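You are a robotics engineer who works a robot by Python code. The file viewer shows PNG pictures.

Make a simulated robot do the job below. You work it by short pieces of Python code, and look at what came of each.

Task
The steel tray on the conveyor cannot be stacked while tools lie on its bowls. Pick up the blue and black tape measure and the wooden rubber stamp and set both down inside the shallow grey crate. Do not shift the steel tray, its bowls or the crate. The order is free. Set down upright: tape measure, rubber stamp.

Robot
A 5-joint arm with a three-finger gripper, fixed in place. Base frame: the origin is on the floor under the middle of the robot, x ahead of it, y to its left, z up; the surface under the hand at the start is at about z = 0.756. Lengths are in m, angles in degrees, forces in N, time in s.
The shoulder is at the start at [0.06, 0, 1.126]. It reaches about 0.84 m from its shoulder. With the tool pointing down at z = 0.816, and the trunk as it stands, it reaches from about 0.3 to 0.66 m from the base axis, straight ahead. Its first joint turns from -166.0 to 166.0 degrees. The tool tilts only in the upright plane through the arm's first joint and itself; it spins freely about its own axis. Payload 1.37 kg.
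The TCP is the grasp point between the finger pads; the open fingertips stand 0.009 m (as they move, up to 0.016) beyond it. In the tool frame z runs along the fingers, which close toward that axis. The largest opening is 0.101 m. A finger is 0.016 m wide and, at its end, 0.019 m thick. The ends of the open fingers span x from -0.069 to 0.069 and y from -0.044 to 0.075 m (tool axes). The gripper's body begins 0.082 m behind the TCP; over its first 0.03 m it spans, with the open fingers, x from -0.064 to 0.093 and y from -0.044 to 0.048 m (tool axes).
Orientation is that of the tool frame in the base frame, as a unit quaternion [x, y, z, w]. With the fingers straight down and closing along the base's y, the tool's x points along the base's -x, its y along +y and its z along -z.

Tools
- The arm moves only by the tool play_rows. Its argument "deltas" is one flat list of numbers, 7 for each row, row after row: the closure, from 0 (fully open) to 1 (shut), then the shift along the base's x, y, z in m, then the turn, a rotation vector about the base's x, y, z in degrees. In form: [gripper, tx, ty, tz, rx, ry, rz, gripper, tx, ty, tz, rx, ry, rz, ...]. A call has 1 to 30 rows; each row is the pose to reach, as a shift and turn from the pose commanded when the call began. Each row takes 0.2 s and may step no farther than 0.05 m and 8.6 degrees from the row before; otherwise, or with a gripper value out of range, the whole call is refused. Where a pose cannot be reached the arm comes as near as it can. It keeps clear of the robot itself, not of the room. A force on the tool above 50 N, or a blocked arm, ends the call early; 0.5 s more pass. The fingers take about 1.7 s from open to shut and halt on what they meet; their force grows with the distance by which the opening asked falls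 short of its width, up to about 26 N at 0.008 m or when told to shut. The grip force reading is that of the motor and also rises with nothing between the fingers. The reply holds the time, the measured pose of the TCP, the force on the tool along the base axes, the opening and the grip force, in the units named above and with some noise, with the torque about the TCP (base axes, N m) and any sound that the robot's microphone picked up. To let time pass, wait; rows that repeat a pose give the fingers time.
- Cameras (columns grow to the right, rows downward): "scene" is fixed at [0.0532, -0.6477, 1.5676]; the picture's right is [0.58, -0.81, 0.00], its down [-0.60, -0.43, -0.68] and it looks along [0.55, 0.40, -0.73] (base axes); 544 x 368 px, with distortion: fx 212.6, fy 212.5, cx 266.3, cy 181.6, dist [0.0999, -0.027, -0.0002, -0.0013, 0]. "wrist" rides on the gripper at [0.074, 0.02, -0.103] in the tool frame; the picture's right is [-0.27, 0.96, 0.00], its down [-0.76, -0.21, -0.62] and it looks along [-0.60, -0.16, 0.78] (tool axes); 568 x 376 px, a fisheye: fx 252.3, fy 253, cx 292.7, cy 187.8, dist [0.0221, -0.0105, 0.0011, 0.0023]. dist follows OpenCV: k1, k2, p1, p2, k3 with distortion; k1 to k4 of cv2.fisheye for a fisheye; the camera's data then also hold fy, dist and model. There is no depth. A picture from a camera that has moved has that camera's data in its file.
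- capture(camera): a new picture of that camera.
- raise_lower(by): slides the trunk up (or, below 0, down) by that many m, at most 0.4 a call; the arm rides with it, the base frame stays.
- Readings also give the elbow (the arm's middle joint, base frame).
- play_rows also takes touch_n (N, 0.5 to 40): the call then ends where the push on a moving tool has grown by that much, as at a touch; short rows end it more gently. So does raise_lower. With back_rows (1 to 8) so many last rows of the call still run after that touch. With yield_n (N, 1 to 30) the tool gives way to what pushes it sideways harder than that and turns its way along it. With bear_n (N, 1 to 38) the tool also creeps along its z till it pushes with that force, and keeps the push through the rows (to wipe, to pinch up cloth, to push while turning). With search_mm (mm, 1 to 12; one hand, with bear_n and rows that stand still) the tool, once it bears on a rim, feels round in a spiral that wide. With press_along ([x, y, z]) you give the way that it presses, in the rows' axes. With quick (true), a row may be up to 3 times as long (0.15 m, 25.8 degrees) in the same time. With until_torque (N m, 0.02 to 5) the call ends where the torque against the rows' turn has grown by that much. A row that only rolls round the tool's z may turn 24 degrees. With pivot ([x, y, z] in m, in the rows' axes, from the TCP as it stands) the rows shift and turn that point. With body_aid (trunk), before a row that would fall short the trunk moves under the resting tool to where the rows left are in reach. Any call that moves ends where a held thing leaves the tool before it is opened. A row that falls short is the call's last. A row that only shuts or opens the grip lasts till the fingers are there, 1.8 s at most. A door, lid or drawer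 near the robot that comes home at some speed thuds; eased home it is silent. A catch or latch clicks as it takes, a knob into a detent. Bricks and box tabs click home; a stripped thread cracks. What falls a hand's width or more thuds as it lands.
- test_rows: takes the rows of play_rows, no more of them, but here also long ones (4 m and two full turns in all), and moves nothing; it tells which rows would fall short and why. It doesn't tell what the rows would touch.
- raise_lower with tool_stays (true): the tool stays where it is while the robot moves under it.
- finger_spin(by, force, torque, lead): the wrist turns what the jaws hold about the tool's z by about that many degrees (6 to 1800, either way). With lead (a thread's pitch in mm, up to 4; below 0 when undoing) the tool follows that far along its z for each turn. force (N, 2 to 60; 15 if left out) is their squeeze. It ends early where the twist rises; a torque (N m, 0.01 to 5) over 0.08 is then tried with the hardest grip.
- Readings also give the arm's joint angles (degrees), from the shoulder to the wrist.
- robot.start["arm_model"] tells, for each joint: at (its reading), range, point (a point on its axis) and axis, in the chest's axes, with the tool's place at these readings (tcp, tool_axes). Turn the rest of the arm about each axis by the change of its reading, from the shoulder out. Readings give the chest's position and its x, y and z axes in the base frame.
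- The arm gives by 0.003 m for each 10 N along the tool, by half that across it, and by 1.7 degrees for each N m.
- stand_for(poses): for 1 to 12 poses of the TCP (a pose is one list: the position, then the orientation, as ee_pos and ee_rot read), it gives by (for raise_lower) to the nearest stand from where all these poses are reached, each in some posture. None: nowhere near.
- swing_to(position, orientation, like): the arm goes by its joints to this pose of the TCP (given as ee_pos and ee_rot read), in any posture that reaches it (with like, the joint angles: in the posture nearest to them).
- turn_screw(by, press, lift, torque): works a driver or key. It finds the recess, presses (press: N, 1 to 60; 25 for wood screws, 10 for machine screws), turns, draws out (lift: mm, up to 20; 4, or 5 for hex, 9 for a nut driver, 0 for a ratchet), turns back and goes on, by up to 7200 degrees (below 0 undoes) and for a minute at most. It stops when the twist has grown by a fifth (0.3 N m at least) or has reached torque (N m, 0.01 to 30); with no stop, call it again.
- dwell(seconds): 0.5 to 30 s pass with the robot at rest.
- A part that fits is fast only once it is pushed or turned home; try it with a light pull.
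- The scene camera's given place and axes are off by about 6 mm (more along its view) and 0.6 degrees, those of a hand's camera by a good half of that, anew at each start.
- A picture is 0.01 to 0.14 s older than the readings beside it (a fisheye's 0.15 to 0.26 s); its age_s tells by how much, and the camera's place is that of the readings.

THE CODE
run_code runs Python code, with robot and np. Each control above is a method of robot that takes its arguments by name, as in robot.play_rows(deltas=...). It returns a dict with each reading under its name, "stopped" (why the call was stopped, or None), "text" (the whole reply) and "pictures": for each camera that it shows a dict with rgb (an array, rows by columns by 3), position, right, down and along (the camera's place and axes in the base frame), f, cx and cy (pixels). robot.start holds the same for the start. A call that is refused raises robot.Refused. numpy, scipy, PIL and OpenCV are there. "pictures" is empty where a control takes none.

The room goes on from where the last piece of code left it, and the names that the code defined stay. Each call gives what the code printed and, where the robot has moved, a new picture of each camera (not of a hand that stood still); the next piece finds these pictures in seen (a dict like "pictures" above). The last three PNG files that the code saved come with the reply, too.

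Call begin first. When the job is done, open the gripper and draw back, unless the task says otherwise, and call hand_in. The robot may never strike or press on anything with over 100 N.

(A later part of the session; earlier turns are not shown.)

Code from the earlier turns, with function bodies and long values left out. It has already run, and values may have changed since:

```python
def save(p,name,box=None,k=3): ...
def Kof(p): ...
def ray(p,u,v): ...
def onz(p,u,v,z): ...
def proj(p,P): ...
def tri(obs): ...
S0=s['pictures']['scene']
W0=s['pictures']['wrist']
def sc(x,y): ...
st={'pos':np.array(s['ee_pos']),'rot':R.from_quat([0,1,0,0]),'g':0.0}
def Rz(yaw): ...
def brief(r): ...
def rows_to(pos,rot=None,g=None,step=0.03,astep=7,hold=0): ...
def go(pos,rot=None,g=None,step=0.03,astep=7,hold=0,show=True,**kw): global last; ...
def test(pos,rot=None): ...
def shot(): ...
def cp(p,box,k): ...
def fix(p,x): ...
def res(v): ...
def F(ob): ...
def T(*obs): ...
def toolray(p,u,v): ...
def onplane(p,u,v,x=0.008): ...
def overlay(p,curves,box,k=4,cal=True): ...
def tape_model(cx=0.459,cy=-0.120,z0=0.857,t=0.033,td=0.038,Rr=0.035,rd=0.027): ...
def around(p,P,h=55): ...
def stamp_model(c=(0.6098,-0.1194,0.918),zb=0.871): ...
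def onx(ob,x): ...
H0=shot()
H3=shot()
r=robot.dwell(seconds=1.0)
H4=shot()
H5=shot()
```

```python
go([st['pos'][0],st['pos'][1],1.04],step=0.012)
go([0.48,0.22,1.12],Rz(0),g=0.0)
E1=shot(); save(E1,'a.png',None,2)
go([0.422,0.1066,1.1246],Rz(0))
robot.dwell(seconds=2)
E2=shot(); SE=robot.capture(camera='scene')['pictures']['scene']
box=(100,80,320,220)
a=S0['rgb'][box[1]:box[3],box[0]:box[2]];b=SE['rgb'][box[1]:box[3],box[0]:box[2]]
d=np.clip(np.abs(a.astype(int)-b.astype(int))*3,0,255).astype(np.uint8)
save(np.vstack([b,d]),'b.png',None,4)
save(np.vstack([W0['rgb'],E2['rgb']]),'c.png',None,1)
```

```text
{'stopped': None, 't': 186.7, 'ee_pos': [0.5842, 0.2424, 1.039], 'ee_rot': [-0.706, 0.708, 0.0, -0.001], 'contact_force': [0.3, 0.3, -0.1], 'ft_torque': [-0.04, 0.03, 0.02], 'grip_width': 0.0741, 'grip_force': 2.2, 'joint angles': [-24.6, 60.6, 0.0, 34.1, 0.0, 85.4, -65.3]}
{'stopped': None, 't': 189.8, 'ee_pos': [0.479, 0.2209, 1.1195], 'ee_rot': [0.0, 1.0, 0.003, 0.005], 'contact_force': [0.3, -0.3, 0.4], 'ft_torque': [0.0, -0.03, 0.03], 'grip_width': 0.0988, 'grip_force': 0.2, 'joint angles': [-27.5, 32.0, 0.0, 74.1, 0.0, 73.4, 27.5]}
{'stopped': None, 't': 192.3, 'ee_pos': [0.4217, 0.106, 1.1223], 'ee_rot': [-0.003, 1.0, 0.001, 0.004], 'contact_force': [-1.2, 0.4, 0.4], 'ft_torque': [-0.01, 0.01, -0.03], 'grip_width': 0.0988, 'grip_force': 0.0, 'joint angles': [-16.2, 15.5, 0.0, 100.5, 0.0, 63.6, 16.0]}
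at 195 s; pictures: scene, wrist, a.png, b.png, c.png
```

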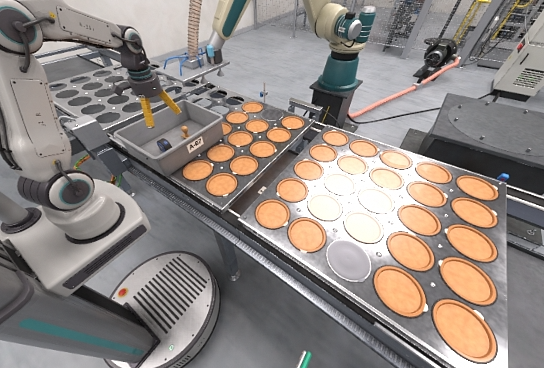

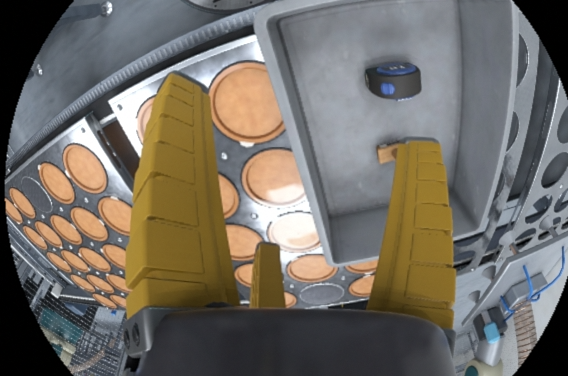

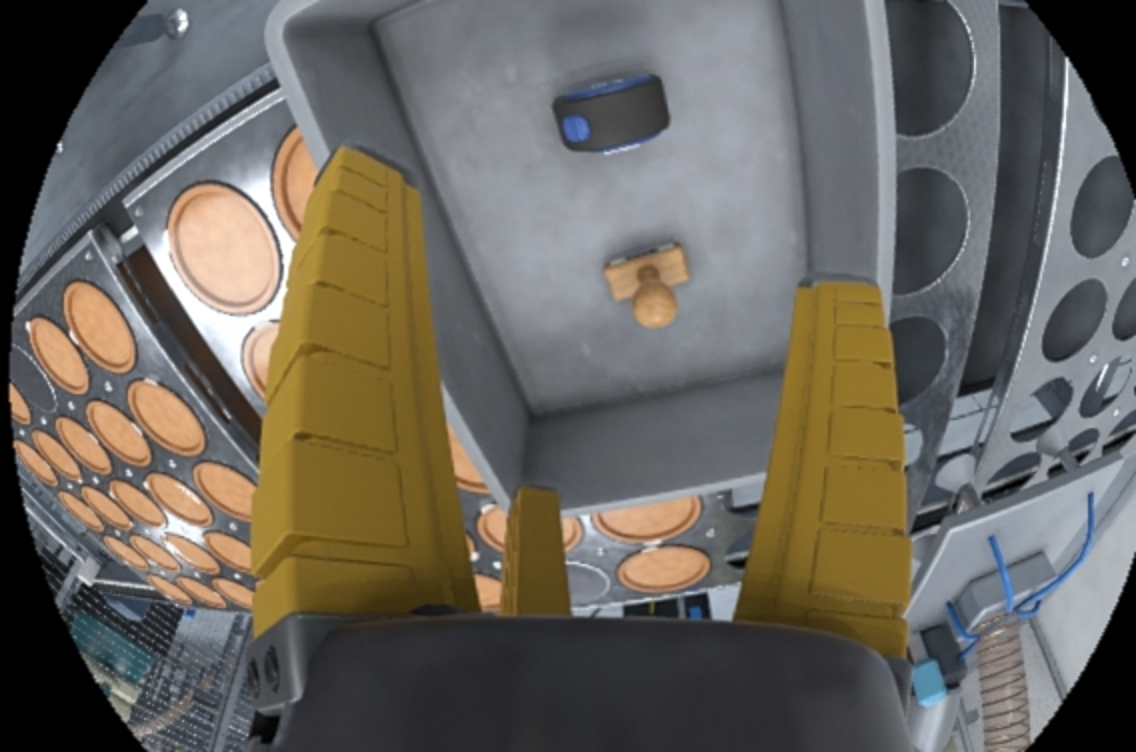

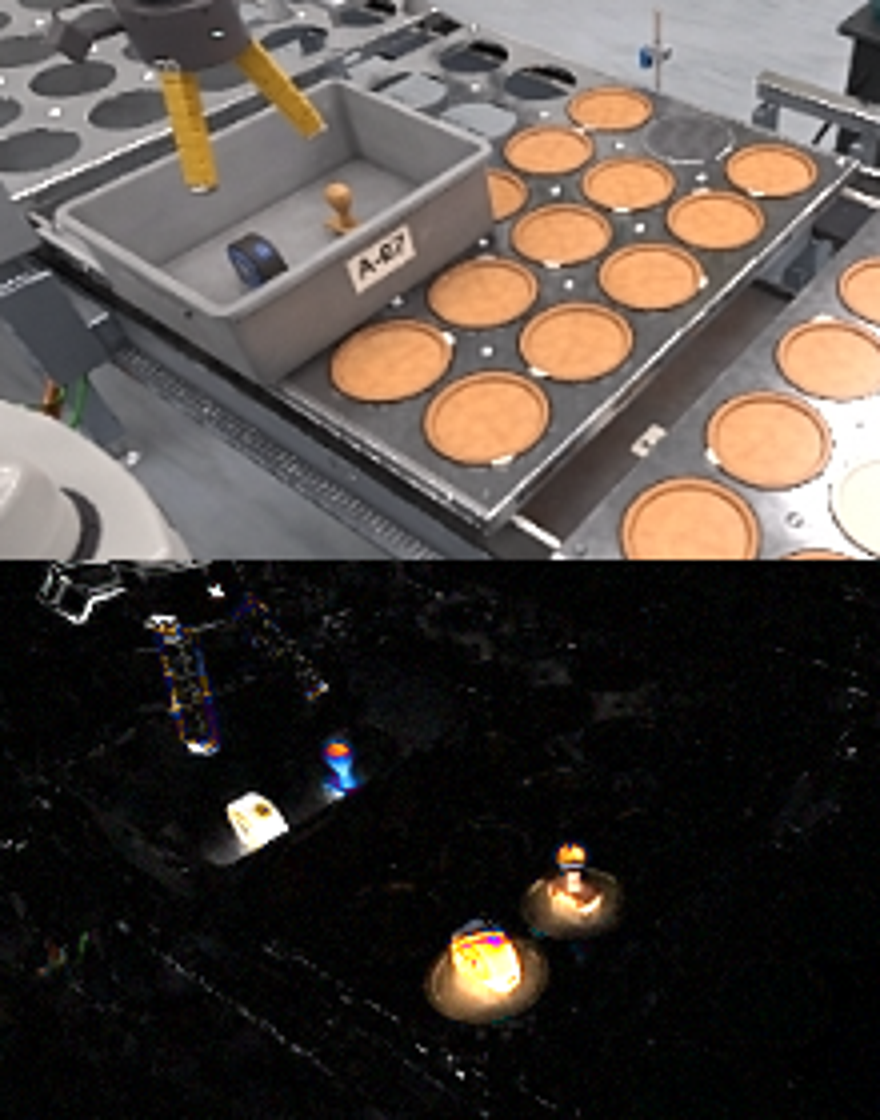

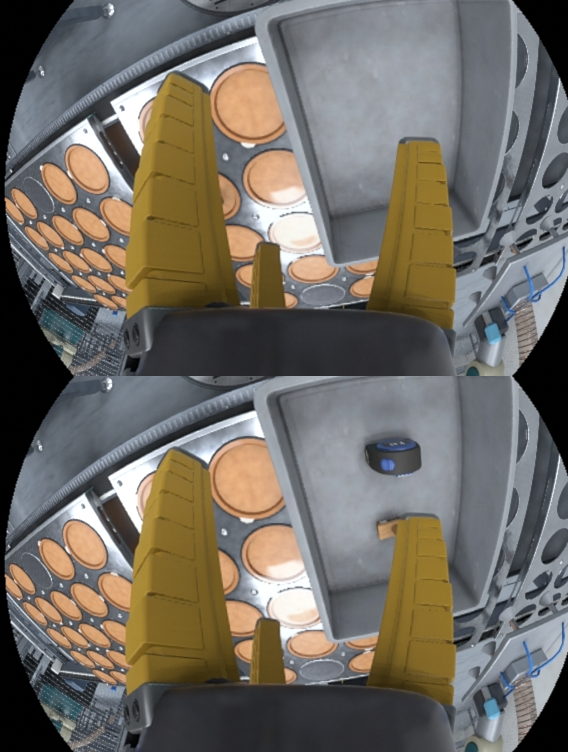

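Request:
hand_in()

```text
Handed in.
```

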